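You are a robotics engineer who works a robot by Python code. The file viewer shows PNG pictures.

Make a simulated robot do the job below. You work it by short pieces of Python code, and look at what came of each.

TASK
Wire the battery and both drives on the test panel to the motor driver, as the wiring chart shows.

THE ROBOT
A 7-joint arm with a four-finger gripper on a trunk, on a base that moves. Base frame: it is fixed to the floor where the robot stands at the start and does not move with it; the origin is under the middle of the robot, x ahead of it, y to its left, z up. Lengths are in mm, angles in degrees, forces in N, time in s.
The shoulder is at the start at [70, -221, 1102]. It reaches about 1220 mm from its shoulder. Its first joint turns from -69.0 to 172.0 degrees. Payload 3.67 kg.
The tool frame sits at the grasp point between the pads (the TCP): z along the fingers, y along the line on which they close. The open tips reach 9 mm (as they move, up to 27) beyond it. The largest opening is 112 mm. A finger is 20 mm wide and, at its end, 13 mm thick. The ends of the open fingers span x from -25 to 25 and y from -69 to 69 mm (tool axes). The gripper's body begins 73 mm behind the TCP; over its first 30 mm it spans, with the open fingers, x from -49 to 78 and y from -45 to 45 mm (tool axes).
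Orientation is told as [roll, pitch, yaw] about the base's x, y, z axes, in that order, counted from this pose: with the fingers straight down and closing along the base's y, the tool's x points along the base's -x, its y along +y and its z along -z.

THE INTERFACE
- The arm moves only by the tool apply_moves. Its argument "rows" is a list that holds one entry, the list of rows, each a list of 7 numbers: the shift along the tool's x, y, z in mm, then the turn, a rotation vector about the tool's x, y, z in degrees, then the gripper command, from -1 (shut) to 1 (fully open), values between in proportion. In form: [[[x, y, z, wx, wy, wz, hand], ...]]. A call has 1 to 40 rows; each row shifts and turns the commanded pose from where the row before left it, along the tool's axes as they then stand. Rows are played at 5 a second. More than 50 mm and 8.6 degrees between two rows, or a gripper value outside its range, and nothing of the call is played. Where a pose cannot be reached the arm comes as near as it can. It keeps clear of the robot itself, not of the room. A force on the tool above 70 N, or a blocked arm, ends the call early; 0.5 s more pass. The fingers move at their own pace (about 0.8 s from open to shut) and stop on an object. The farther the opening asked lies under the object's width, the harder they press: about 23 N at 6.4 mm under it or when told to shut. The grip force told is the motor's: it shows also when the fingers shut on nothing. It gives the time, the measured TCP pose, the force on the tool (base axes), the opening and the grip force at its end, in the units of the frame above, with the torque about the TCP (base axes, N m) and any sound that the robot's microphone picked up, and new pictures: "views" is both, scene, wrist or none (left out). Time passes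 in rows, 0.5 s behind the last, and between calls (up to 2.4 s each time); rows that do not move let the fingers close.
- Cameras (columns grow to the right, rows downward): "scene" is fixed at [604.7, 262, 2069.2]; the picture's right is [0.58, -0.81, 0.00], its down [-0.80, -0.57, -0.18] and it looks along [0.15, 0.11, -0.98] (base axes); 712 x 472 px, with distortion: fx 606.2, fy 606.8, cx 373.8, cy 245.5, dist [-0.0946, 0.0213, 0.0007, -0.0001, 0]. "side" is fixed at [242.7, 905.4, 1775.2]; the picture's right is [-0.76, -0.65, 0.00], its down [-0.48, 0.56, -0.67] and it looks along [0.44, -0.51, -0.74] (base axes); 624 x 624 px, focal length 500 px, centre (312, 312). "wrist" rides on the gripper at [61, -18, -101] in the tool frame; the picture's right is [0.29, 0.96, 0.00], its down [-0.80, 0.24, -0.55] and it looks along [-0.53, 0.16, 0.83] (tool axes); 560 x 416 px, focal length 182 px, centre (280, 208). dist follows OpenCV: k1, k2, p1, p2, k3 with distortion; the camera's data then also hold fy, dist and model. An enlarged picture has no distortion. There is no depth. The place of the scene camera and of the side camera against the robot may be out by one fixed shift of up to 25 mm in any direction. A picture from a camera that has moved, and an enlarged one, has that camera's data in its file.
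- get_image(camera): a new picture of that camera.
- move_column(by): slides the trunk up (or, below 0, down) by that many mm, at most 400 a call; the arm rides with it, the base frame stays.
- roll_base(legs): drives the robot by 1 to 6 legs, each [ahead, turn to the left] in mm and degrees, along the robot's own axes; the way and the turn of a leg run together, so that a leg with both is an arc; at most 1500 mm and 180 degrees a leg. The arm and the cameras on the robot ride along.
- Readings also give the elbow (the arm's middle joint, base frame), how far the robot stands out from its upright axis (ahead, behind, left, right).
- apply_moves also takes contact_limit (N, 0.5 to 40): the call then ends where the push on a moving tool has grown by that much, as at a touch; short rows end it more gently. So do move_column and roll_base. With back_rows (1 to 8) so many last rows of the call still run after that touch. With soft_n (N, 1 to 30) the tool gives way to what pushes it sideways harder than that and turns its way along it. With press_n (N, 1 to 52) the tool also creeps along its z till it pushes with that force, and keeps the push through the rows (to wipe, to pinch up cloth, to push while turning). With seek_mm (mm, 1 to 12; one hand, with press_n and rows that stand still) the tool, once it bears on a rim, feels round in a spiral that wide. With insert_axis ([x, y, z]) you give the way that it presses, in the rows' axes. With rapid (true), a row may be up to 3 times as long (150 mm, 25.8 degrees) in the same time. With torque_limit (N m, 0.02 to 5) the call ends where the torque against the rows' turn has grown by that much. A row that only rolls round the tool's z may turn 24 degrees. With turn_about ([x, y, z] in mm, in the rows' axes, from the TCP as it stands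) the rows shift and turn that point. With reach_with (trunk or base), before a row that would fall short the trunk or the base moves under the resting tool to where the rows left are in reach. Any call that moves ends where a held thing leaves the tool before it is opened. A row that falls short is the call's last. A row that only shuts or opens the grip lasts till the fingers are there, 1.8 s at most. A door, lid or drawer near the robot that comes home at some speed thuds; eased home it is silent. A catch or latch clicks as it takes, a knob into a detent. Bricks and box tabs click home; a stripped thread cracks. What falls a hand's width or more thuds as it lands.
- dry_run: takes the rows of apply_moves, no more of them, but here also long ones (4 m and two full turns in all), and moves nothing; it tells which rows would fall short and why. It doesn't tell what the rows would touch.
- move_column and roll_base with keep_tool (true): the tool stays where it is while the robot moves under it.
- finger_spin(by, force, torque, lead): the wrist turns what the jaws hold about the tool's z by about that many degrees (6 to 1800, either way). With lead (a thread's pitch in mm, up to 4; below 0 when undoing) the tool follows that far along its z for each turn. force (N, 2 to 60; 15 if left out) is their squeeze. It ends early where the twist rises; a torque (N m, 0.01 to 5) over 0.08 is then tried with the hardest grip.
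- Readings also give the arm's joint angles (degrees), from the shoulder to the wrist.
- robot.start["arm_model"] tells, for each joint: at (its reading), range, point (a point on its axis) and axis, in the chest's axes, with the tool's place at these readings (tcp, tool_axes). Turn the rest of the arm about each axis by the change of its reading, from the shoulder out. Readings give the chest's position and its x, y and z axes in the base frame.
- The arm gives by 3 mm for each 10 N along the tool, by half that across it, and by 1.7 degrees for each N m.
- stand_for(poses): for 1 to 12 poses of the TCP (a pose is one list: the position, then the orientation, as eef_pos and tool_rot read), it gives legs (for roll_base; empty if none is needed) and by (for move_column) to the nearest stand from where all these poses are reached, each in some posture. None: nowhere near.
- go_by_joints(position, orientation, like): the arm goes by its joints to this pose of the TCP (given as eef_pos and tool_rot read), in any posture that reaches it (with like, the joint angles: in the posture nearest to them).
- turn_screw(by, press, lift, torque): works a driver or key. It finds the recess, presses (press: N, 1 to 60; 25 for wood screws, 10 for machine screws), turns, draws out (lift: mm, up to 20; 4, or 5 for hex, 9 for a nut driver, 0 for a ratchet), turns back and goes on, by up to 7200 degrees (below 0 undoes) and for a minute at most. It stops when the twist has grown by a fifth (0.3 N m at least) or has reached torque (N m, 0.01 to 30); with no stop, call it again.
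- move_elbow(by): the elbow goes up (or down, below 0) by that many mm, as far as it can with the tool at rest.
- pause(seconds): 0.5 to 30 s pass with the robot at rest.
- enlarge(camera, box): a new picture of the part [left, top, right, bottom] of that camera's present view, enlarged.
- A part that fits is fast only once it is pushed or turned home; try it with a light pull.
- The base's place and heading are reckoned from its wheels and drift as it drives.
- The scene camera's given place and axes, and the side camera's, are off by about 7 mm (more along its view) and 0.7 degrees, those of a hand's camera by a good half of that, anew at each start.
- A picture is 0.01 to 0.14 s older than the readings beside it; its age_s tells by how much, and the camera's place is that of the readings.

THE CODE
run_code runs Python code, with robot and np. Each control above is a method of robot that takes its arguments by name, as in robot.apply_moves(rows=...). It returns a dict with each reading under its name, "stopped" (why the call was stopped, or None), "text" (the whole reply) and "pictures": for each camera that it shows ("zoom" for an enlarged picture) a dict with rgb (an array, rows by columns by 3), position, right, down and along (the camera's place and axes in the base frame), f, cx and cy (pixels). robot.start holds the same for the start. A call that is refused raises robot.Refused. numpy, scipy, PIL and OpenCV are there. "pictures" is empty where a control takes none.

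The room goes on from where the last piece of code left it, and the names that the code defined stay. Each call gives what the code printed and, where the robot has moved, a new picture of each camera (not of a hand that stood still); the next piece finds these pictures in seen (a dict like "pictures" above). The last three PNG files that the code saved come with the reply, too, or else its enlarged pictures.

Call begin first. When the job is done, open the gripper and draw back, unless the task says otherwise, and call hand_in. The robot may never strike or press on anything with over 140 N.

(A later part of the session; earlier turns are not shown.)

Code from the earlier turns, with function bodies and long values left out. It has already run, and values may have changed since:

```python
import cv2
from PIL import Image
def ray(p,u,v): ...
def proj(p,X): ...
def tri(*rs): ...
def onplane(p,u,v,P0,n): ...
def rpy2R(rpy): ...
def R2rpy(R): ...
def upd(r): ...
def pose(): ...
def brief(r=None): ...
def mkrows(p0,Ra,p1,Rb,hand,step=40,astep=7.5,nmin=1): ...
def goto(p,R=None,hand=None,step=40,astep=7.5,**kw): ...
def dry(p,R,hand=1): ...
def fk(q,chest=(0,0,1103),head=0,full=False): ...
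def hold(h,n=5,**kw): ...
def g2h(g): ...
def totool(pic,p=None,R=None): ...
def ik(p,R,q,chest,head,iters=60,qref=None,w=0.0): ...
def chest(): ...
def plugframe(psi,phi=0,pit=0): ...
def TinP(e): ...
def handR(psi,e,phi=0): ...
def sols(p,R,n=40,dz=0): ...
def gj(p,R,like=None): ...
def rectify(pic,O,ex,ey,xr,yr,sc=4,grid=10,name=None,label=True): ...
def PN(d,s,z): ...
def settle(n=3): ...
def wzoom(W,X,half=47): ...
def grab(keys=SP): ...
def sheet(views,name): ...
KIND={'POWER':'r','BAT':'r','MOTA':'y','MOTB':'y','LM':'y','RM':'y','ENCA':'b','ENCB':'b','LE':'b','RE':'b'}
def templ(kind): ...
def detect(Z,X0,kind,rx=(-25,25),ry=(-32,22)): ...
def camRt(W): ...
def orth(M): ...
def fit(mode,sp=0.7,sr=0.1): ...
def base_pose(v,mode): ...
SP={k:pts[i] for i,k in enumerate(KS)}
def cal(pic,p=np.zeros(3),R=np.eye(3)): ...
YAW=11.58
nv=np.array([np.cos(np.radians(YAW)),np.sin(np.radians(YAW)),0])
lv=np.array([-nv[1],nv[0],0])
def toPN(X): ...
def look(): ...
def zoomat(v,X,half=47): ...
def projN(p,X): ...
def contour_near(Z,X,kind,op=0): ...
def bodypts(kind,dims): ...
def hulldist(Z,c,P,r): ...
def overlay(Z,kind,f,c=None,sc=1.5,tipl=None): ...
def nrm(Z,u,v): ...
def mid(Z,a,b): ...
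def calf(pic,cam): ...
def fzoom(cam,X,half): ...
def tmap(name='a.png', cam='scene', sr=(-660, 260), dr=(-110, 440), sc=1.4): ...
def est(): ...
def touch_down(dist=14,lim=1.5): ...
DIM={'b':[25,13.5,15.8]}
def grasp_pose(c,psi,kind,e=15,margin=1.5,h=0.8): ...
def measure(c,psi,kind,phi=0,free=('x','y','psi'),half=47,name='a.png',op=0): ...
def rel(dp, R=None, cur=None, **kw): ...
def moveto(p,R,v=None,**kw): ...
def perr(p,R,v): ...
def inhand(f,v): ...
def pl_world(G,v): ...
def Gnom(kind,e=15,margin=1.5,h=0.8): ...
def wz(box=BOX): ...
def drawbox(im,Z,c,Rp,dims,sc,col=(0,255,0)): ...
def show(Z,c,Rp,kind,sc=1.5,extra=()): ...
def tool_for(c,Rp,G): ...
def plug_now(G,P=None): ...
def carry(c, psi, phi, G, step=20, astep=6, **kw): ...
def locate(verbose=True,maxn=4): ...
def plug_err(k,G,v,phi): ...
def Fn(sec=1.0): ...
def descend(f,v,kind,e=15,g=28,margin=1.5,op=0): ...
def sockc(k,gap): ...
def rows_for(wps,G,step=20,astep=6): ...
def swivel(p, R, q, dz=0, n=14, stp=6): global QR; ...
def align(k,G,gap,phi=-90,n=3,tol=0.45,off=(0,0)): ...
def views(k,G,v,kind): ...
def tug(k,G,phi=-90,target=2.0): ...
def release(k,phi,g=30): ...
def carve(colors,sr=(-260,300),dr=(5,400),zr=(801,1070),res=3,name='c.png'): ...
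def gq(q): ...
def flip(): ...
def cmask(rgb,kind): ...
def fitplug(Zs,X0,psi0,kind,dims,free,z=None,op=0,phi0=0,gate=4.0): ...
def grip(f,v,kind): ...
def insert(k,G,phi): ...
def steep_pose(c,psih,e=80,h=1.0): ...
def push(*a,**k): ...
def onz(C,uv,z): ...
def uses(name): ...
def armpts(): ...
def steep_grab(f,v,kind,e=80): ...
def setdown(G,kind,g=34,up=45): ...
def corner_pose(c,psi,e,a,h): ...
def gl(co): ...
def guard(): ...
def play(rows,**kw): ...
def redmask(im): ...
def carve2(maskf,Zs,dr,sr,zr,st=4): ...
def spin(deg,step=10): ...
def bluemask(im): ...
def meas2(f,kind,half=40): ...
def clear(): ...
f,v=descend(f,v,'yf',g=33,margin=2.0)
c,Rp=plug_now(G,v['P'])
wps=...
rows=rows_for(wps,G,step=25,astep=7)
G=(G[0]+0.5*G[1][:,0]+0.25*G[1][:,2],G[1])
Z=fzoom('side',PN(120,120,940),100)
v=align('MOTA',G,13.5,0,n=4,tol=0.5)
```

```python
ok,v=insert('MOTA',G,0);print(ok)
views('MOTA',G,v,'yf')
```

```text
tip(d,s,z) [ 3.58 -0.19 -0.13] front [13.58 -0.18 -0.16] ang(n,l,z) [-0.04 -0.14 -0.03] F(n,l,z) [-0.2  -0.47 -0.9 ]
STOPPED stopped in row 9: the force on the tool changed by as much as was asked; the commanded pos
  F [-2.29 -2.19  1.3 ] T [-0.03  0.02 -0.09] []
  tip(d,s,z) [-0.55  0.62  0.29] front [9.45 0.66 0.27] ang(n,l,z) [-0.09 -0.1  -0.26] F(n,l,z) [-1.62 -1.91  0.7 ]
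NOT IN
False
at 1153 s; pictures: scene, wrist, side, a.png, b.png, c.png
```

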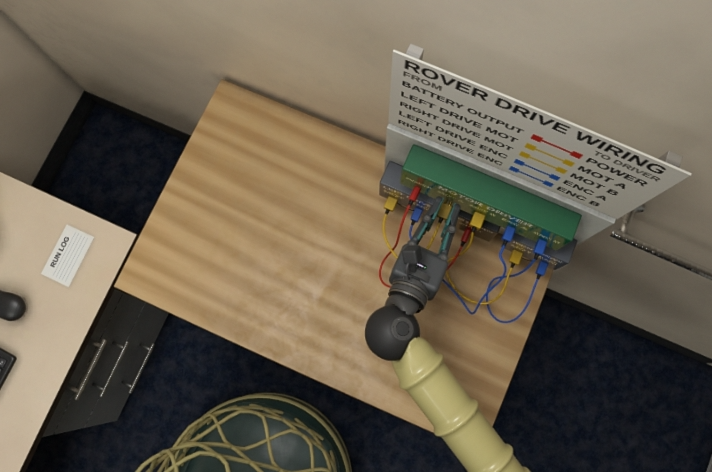

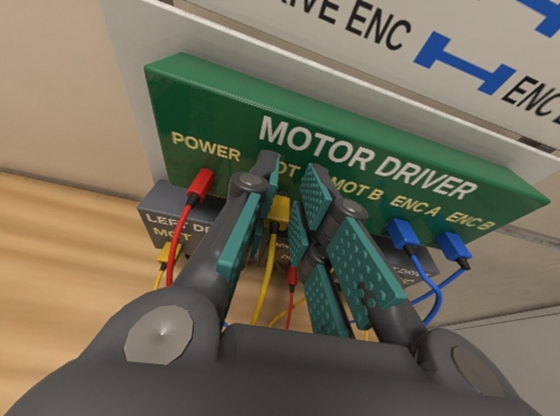

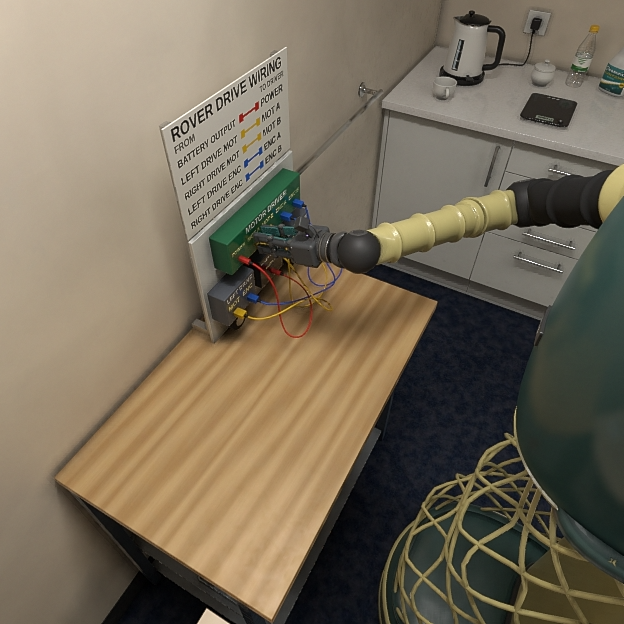

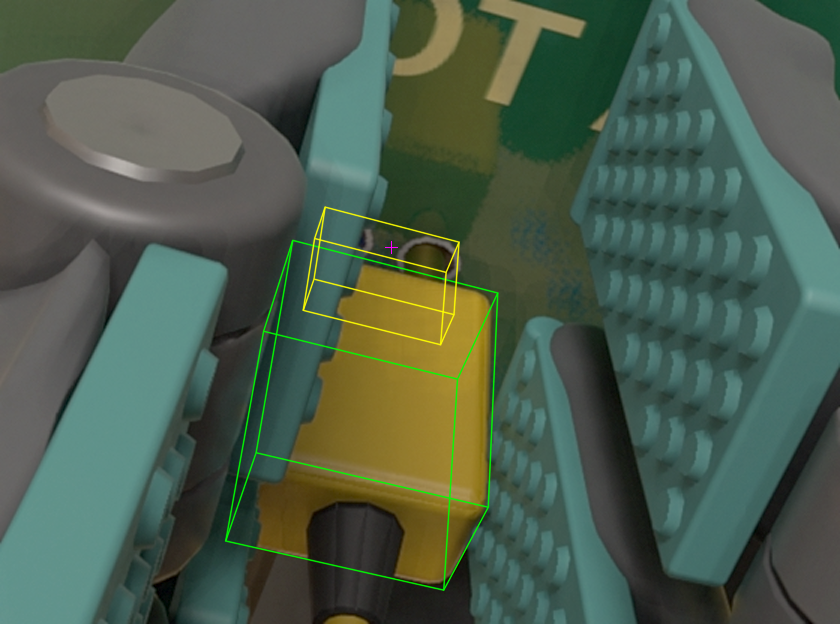

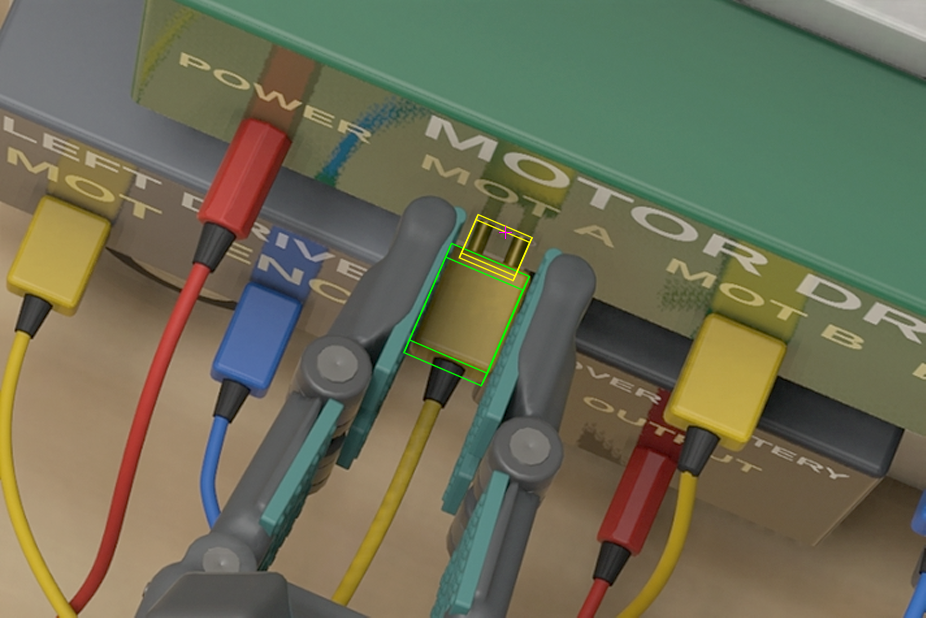

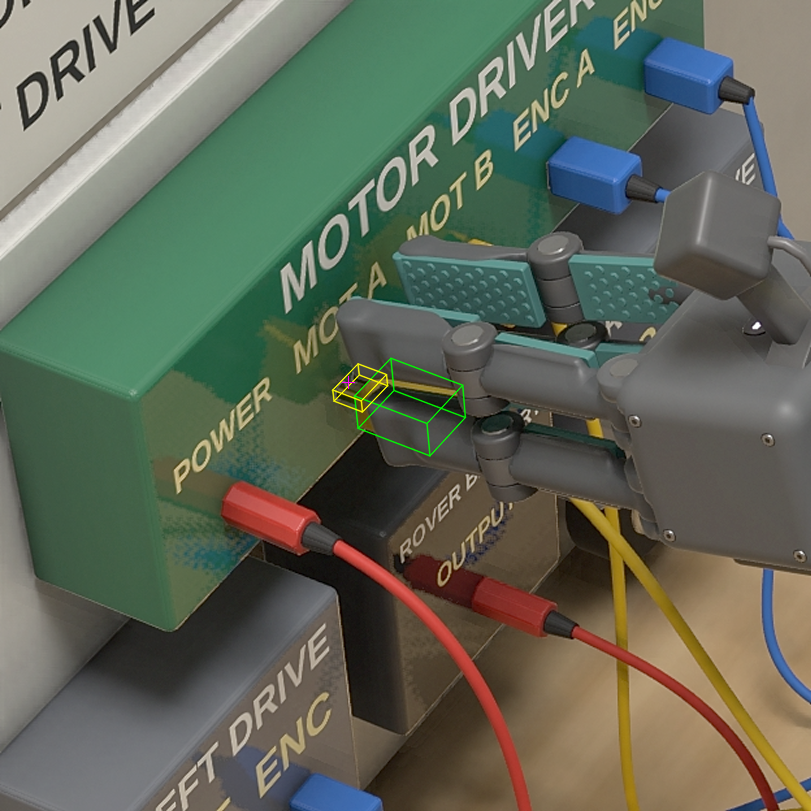

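```python
rel(-lv*0.7,nmin=2);print(Fn(0.6));v=locate(False);plug_err('MOTA',G,v,0)
for i in range(5):
    r=rel(nv*0.8,nmin=2);F=Fn(0.6)
    v=locate(False);e,_=plug_err('MOTA',G,v,0);print(F)
    if F[0]<-7 or e[0]<-2.5: break
Image.fromarray(robot.enlarge(camera='wrist',box=[255,170,315,215])['pictures']['zoom']['rgb']).save('a.png')
```

```text
[-2.85 -0.44  1.  ]
  tip(d,s,z) [-0.83  0.51  0.43] front [9.17 0.53 0.42] ang(n,l,z) [-0.05 -0.1  -0.1 ] F(n,l,z) [-1.26 -1.17  0.2 ]
  tip(d,s,z) [-1.39  0.26  0.65] front [8.61 0.25 0.64] ang(n,l,z) [ 0.03 -0.05  0.01] F(n,l,z) [-2.77 -0.05  0.4 ]
[-2.18 -0.17  0.4 ]
  tip(d,s,z) [-2.4  -0.17  0.42] front [ 7.6  -0.18  0.42] ang(n,l,z) [-0.03 -0.03  0.06] F(n,l,z) [-3.39  1.41  0.5 ]
[-3.83 -0.24  0.1 ]
  tip(d,s,z) [-2.36 -0.33 -0.15] front [ 7.64 -0.34 -0.14] ang(n,l,z) [-0.01  0.05  0.08] F(n,l,z) [-4.24 -0.25  0.4 ]
[-3.46  1.53  0.5 ]
  tip(d,s,z) [-2.82 -0.18  0.35] front [ 7.18 -0.15  0.35] ang(n,l,z) [-0.13  0.05 -0.21] F(n,l,z) [-4.46 -1.33  0.7 ]
[-3.71 -0.67  1.2 ]
at 1161 s; pictures: scene, wrist, side, a.png
```

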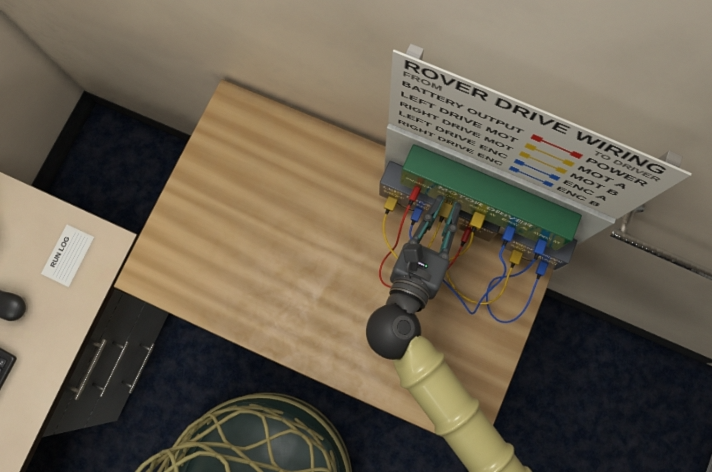

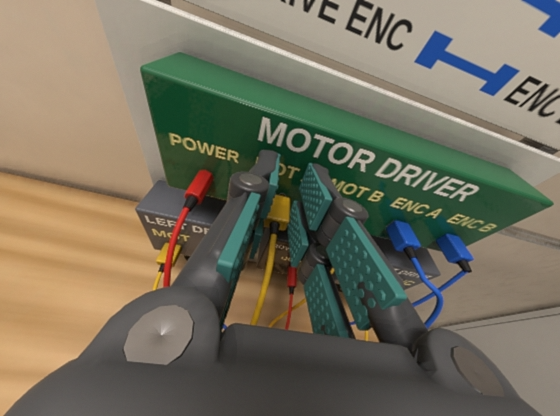

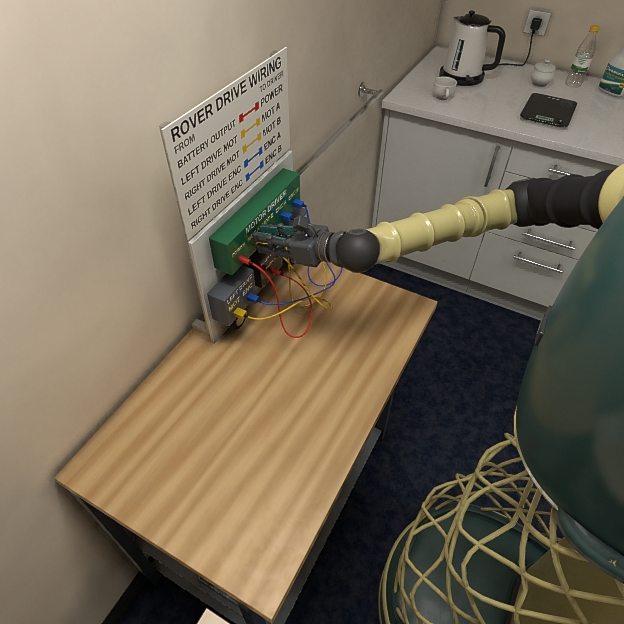

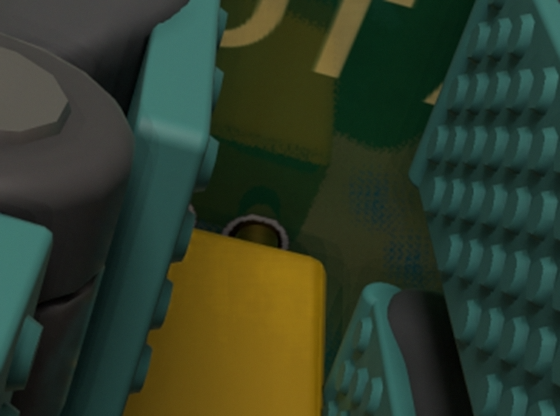

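```python
r=push(e[0]+10+4.5,14);v=locate(False);e,_=plug_err('MOTA',G,v,0)
views('MOTA',G,v,'yf')
```

```text
>> heard: snap
  F [-16.05  -1.1    1.8 ] T [-0.03  0.37 -0.09] ['heard: snap']
  tip(d,s,z) [-9.38  0.58  1.07] front [0.62 0.59 1.15] ang(n,l,z) [ 0.    0.43 -0.05] F(n,l,z) [-15.79  -0.34   2.4 ]
at 1164 s; pictures: scene, wrist, side, a.png, b.png, c.png
```

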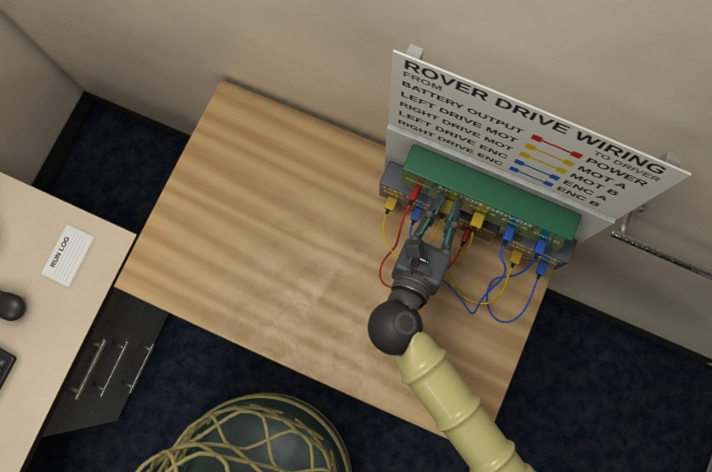

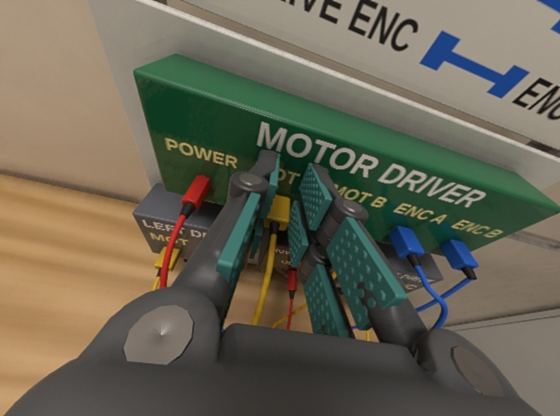

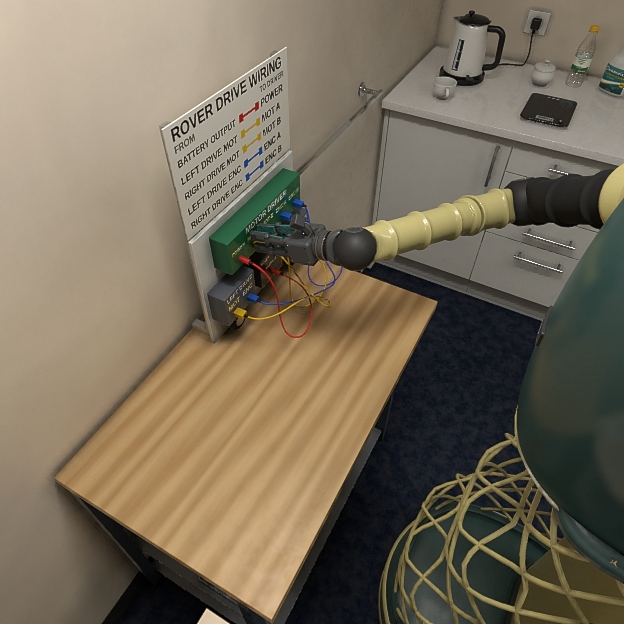

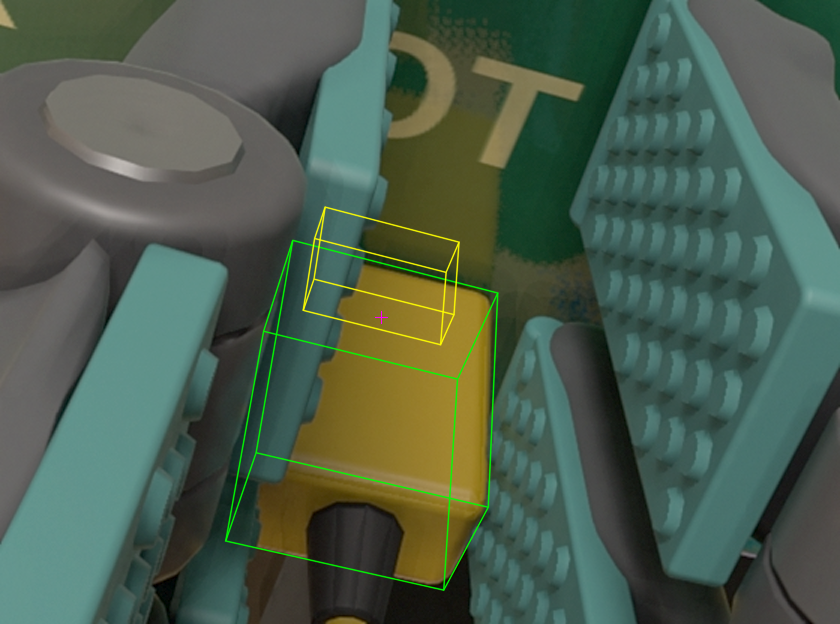

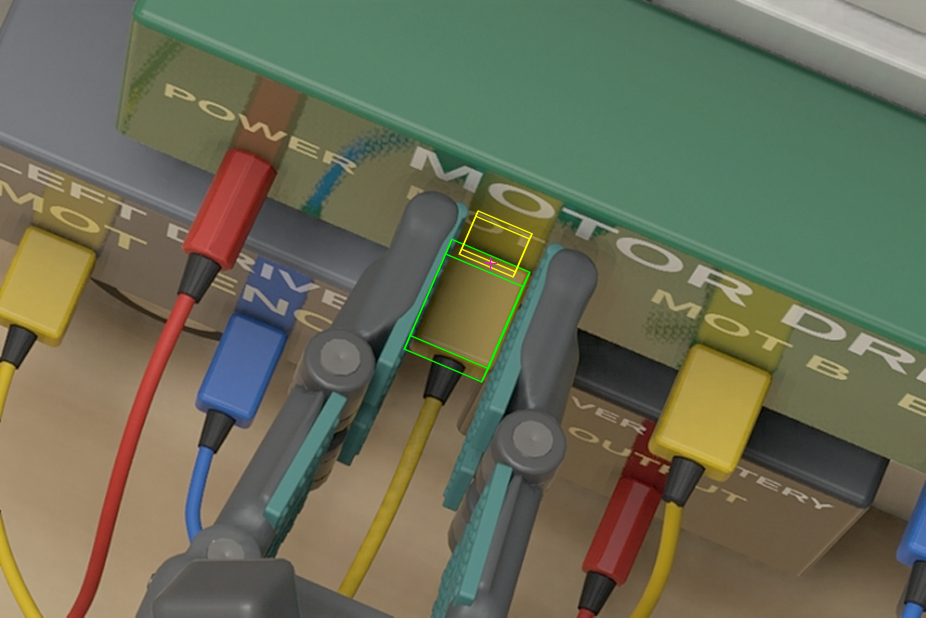

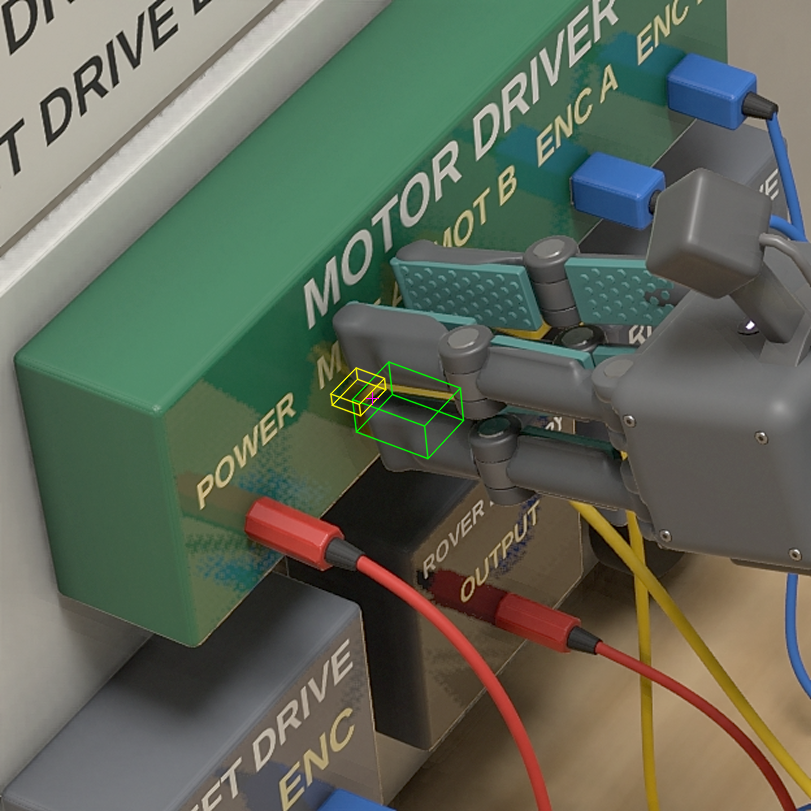

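```python
e=tug('MOTA',G,0)
release('MOTA',0,33)
rel(-nv*70+[0,0,35],step=12,contact_limit=4);brief()
Image.fromarray(robot.enlarge(camera='wrist',box=[150,60,460,300])['pictures']['zoom']['rgb']).save('c.png')
pb,Rb=PN(215,230,1120),handR(YAW+20,20,0)
pa,Ra=pose();rows=mkrows(pa,Ra,PN(185,100,1125),handR(YAW+5,17,0),g2h(33),20,5)+mkrows(PN(185,100,1125),handR(YAW+5,17,0),PN(230,380,1100),handR(YAW+45,25,0),g2h(33),25,5)
t=robot.dry_run(rows=[rows])['text'];print(t[:300])
if 'every row' in t: play(rows)
brief();armpts()
Z=fzoom('side',PN(60,0,960),85);Image.fromarray(Z['rgb']).save('a.png')
Z=fzoom('scene',PN(70,0,960),125);Image.fromarray(Z['rgb']).save('b.png')
```

```text
F0 [-16.41   0.1    1.6 ]
  F [-9.08  1.04  2.5 ]
  F [-2.81 -0.24  0.1 ]
  F [1.52 2.44 1.8 ]
  F [ 0.61 -0.53  1.1 ]
  F [1.36 2.17 1.9 ]
  F [2.25 4.03 2.1 ]
  tip(d,s,z) [-8.93  0.14  0.73] front [1.07 0.12 0.72] ang(n,l,z) [ 0.17 -0.07  0.11] F(n,l,z) [2.04 3.46 2.  ]
t 1183.8 pos [777.5, 283.9, 1126.4] rot [-1.0, 75.5, -169.1] F [-0.7, -0.1, -1.2] T [-0.01, -0.05, 0.01] gap 33.2 gf 0.1 q [31.3, 51.7, 124.3, 137.3, -15.3, 74.6, 72.9] stop None
every row is in reach
t 1187.3 pos [627.1, 580.2, 1098.8] rot [0.2, 64.7, -123.9] F [0.2, -0.3, 0.7] T [-0.02, 0.04, 0.01] gap 33.2 gf 0.0 q [44.6, 30.4, 107.1, 132.4, 8.0, 62.1, 49.9] stop None
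elbow [ 404. -221. 1064.] wrist [ 372.  241. 1194.] tcp [ 229.  381. 1099.]
at 1187 s; pictures: scene, wrist, side, c.png, a.png, b.png
```

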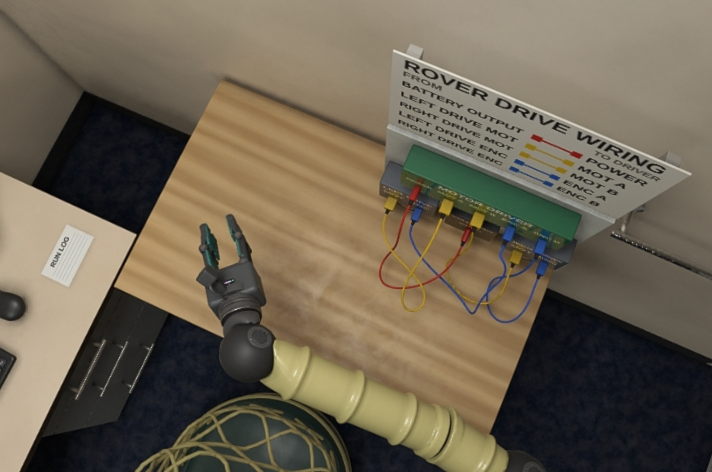

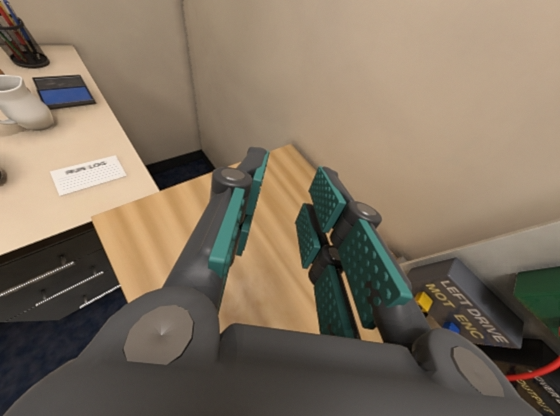

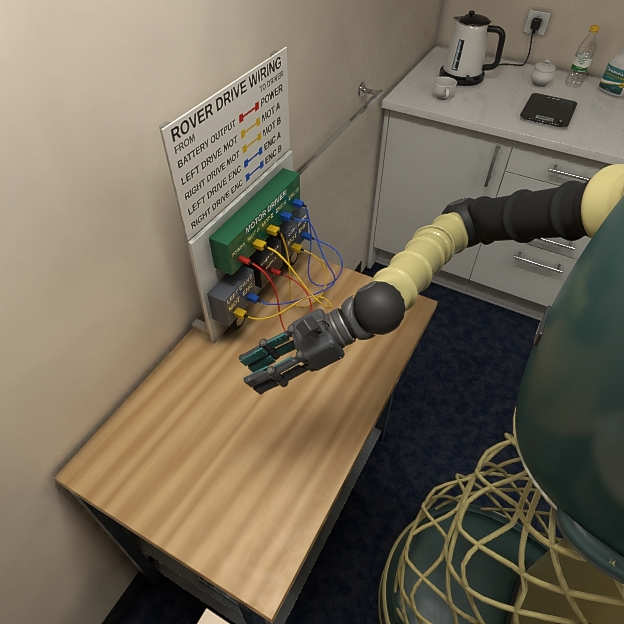

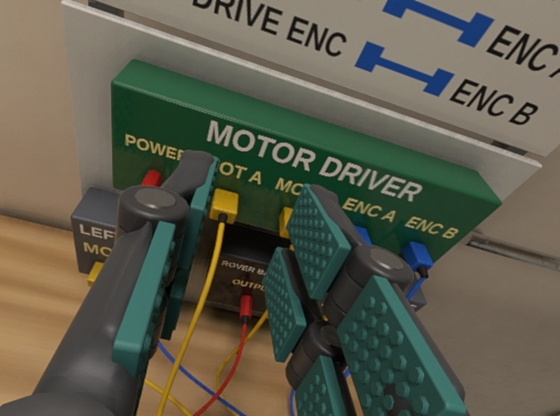

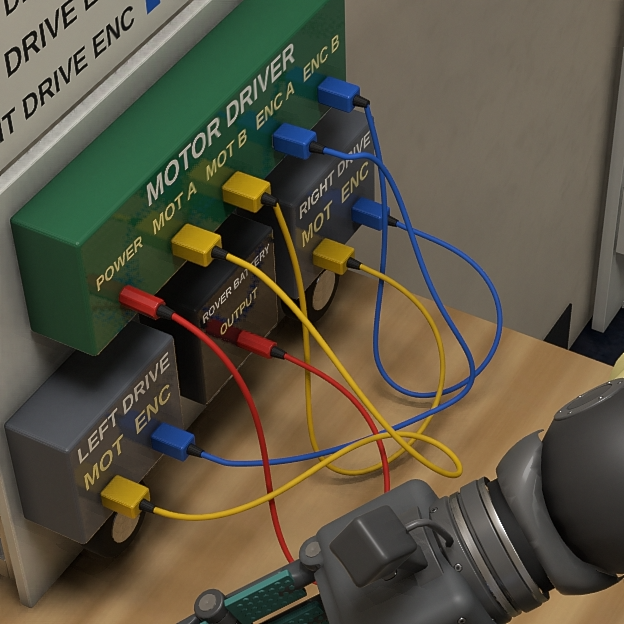

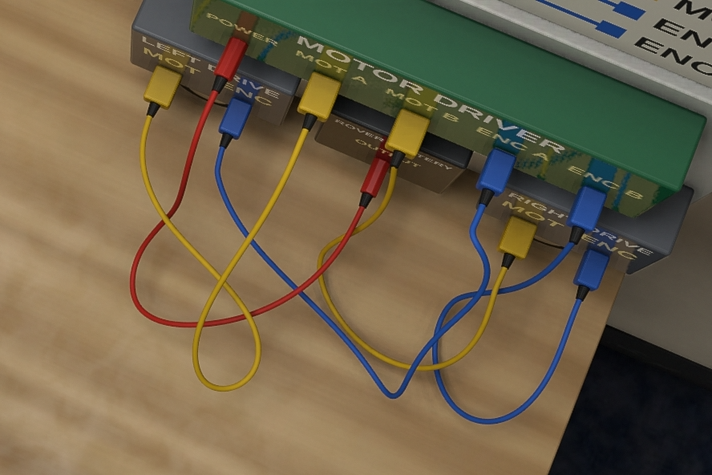

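```python
KF={'b':'bf','y':'yf','r':'r'}
tiles=[];tiles2=[]
for k in ['POWER','MOTA','MOTB','ENCA','ENCB','LM','LE','BAT','RM','RE']:
    kind=KF.get(KIND[k],KIND[k]);cc=SP[k]-nv*DIM[kind][0]/2
    for cam_,out_ in (('scene',tiles),('side',tiles2)):
        Z=fzoom(cam_,cc,22 if cam_=='scene' else 17)
        im=np.ascontiguousarray(Z['rgb']).copy();drawbox(im,Z,cc,plugframe(YAW,0),DIM[kind],1)
        h_,w_=im.shape[:2];m_=min(h_,w_);im=im[(h_-m_)//2:(h_+m_)//2,(w_-m_)//2:(w_+m_)//2]
        im=cv2.resize(im,(300,300),interpolation=cv2.INTER_AREA);cv2.putText(im,k,(5,20),0,0.7,(255,255,255),2);out_.append(im)
Image.fromarray(np.vstack([np.hstack(tiles[:5]),np.hstack(tiles[5:])])).save('a.png')
Image.fromarray(np.vstack([np.hstack(tiles2[:5]),np.hstack(tiles2[5:])])).save('b.png')
Image.fromarray(robot.enlarge(camera='scene',box=[380,35,700,245])['pictures']['zoom']['rgb']).save('c.png')
```

```text
at 1187 s; pictures: a.png, b.png, c.png
```

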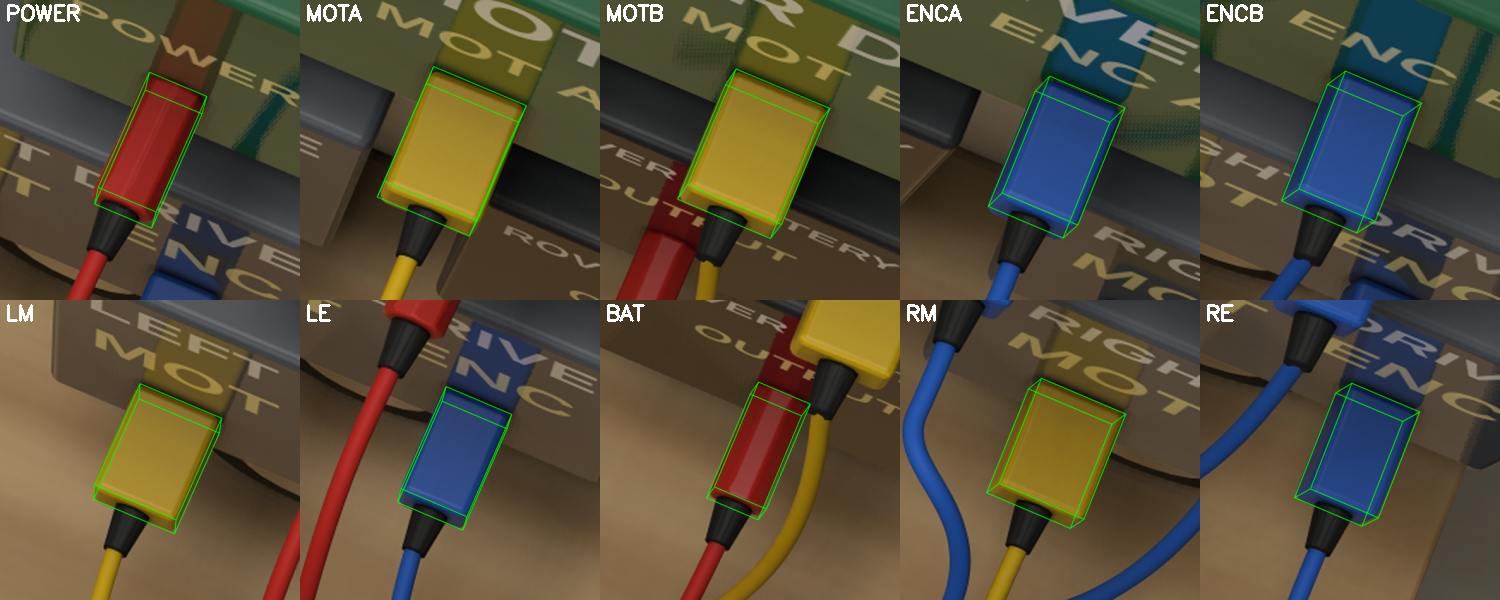

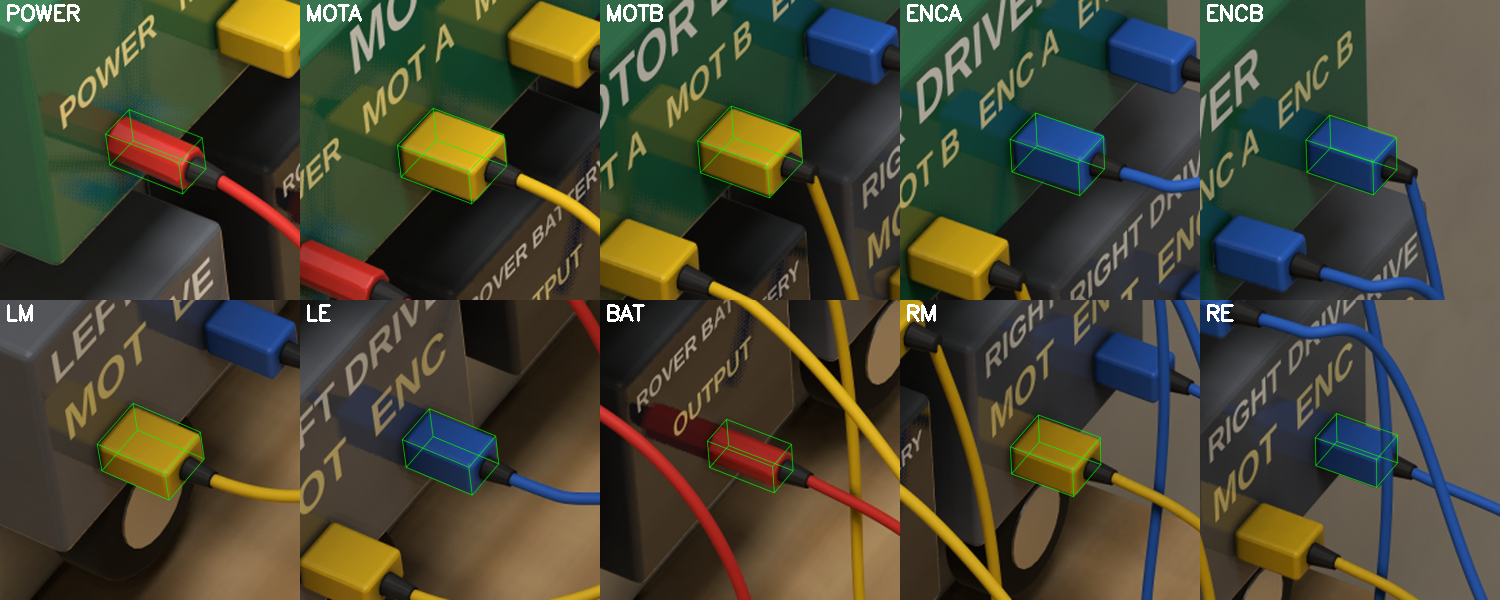

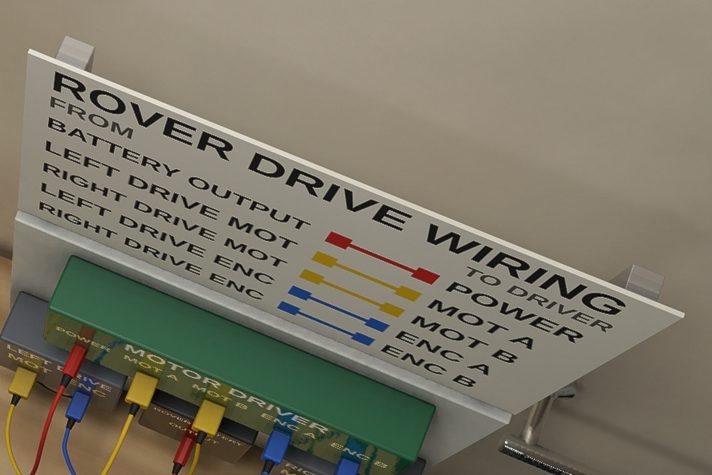

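```python
hold(1,5)
rel(-nv*30+lv*30+[0,0,20],step=15)
r=upd(robot.pause(seconds=5));brief();armpts();print([l for l in r['text'].split('\n') if 'heard' in l])
Z=fzoom('scene',PN(70,0,960),125);Image.fromarray(Z['rgb']).save('b.png')
```

```text
t 1195.2 pos [594.7, 603.3, 1119.4] rot [0.0, 64.6, -123.7] F [0.7, -0.2, 0.6] T [0.01, 0.0, -0.04] gap 112.1 gf 0.0 q [44.8, 25.8, 106.4, 134.2, 6.8, 68.1, 50.2] stop None
elbow [ 392. -183. 1052.] wrist [ 402.  271. 1213.] tcp [ 259.  411. 1118.]
[]
at 1195 s; pictures: scene, wrist, side, b.png
```

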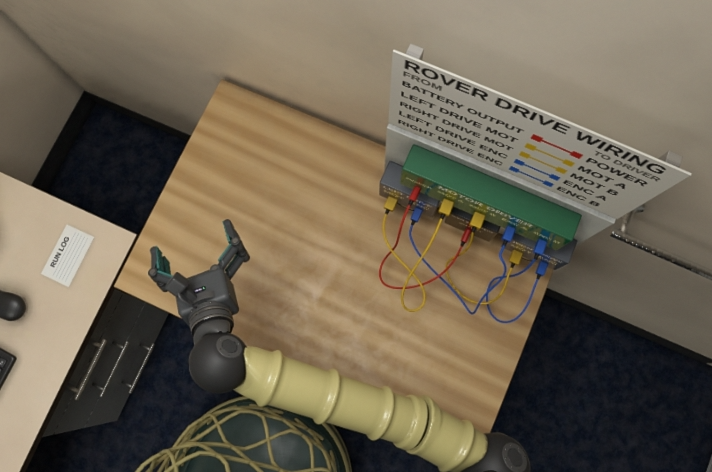

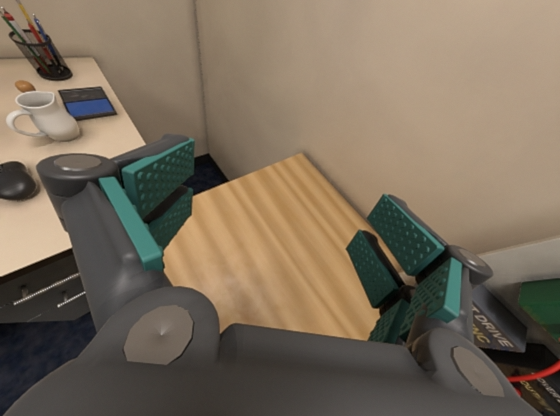

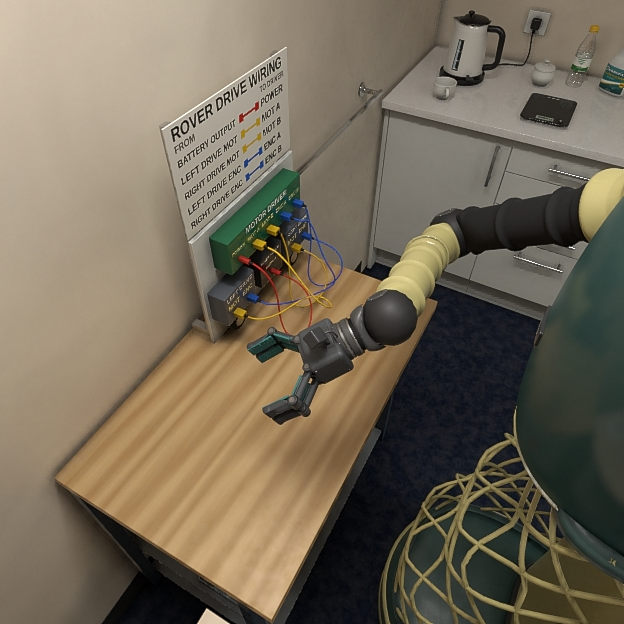

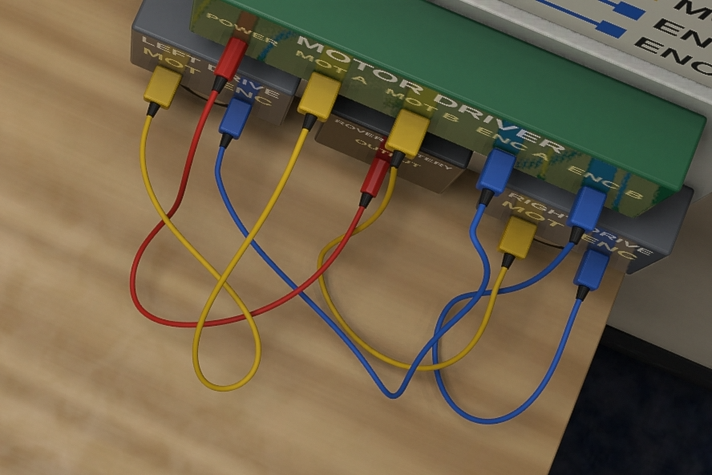

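Request:
hand_in()

```text
Handed in.
```

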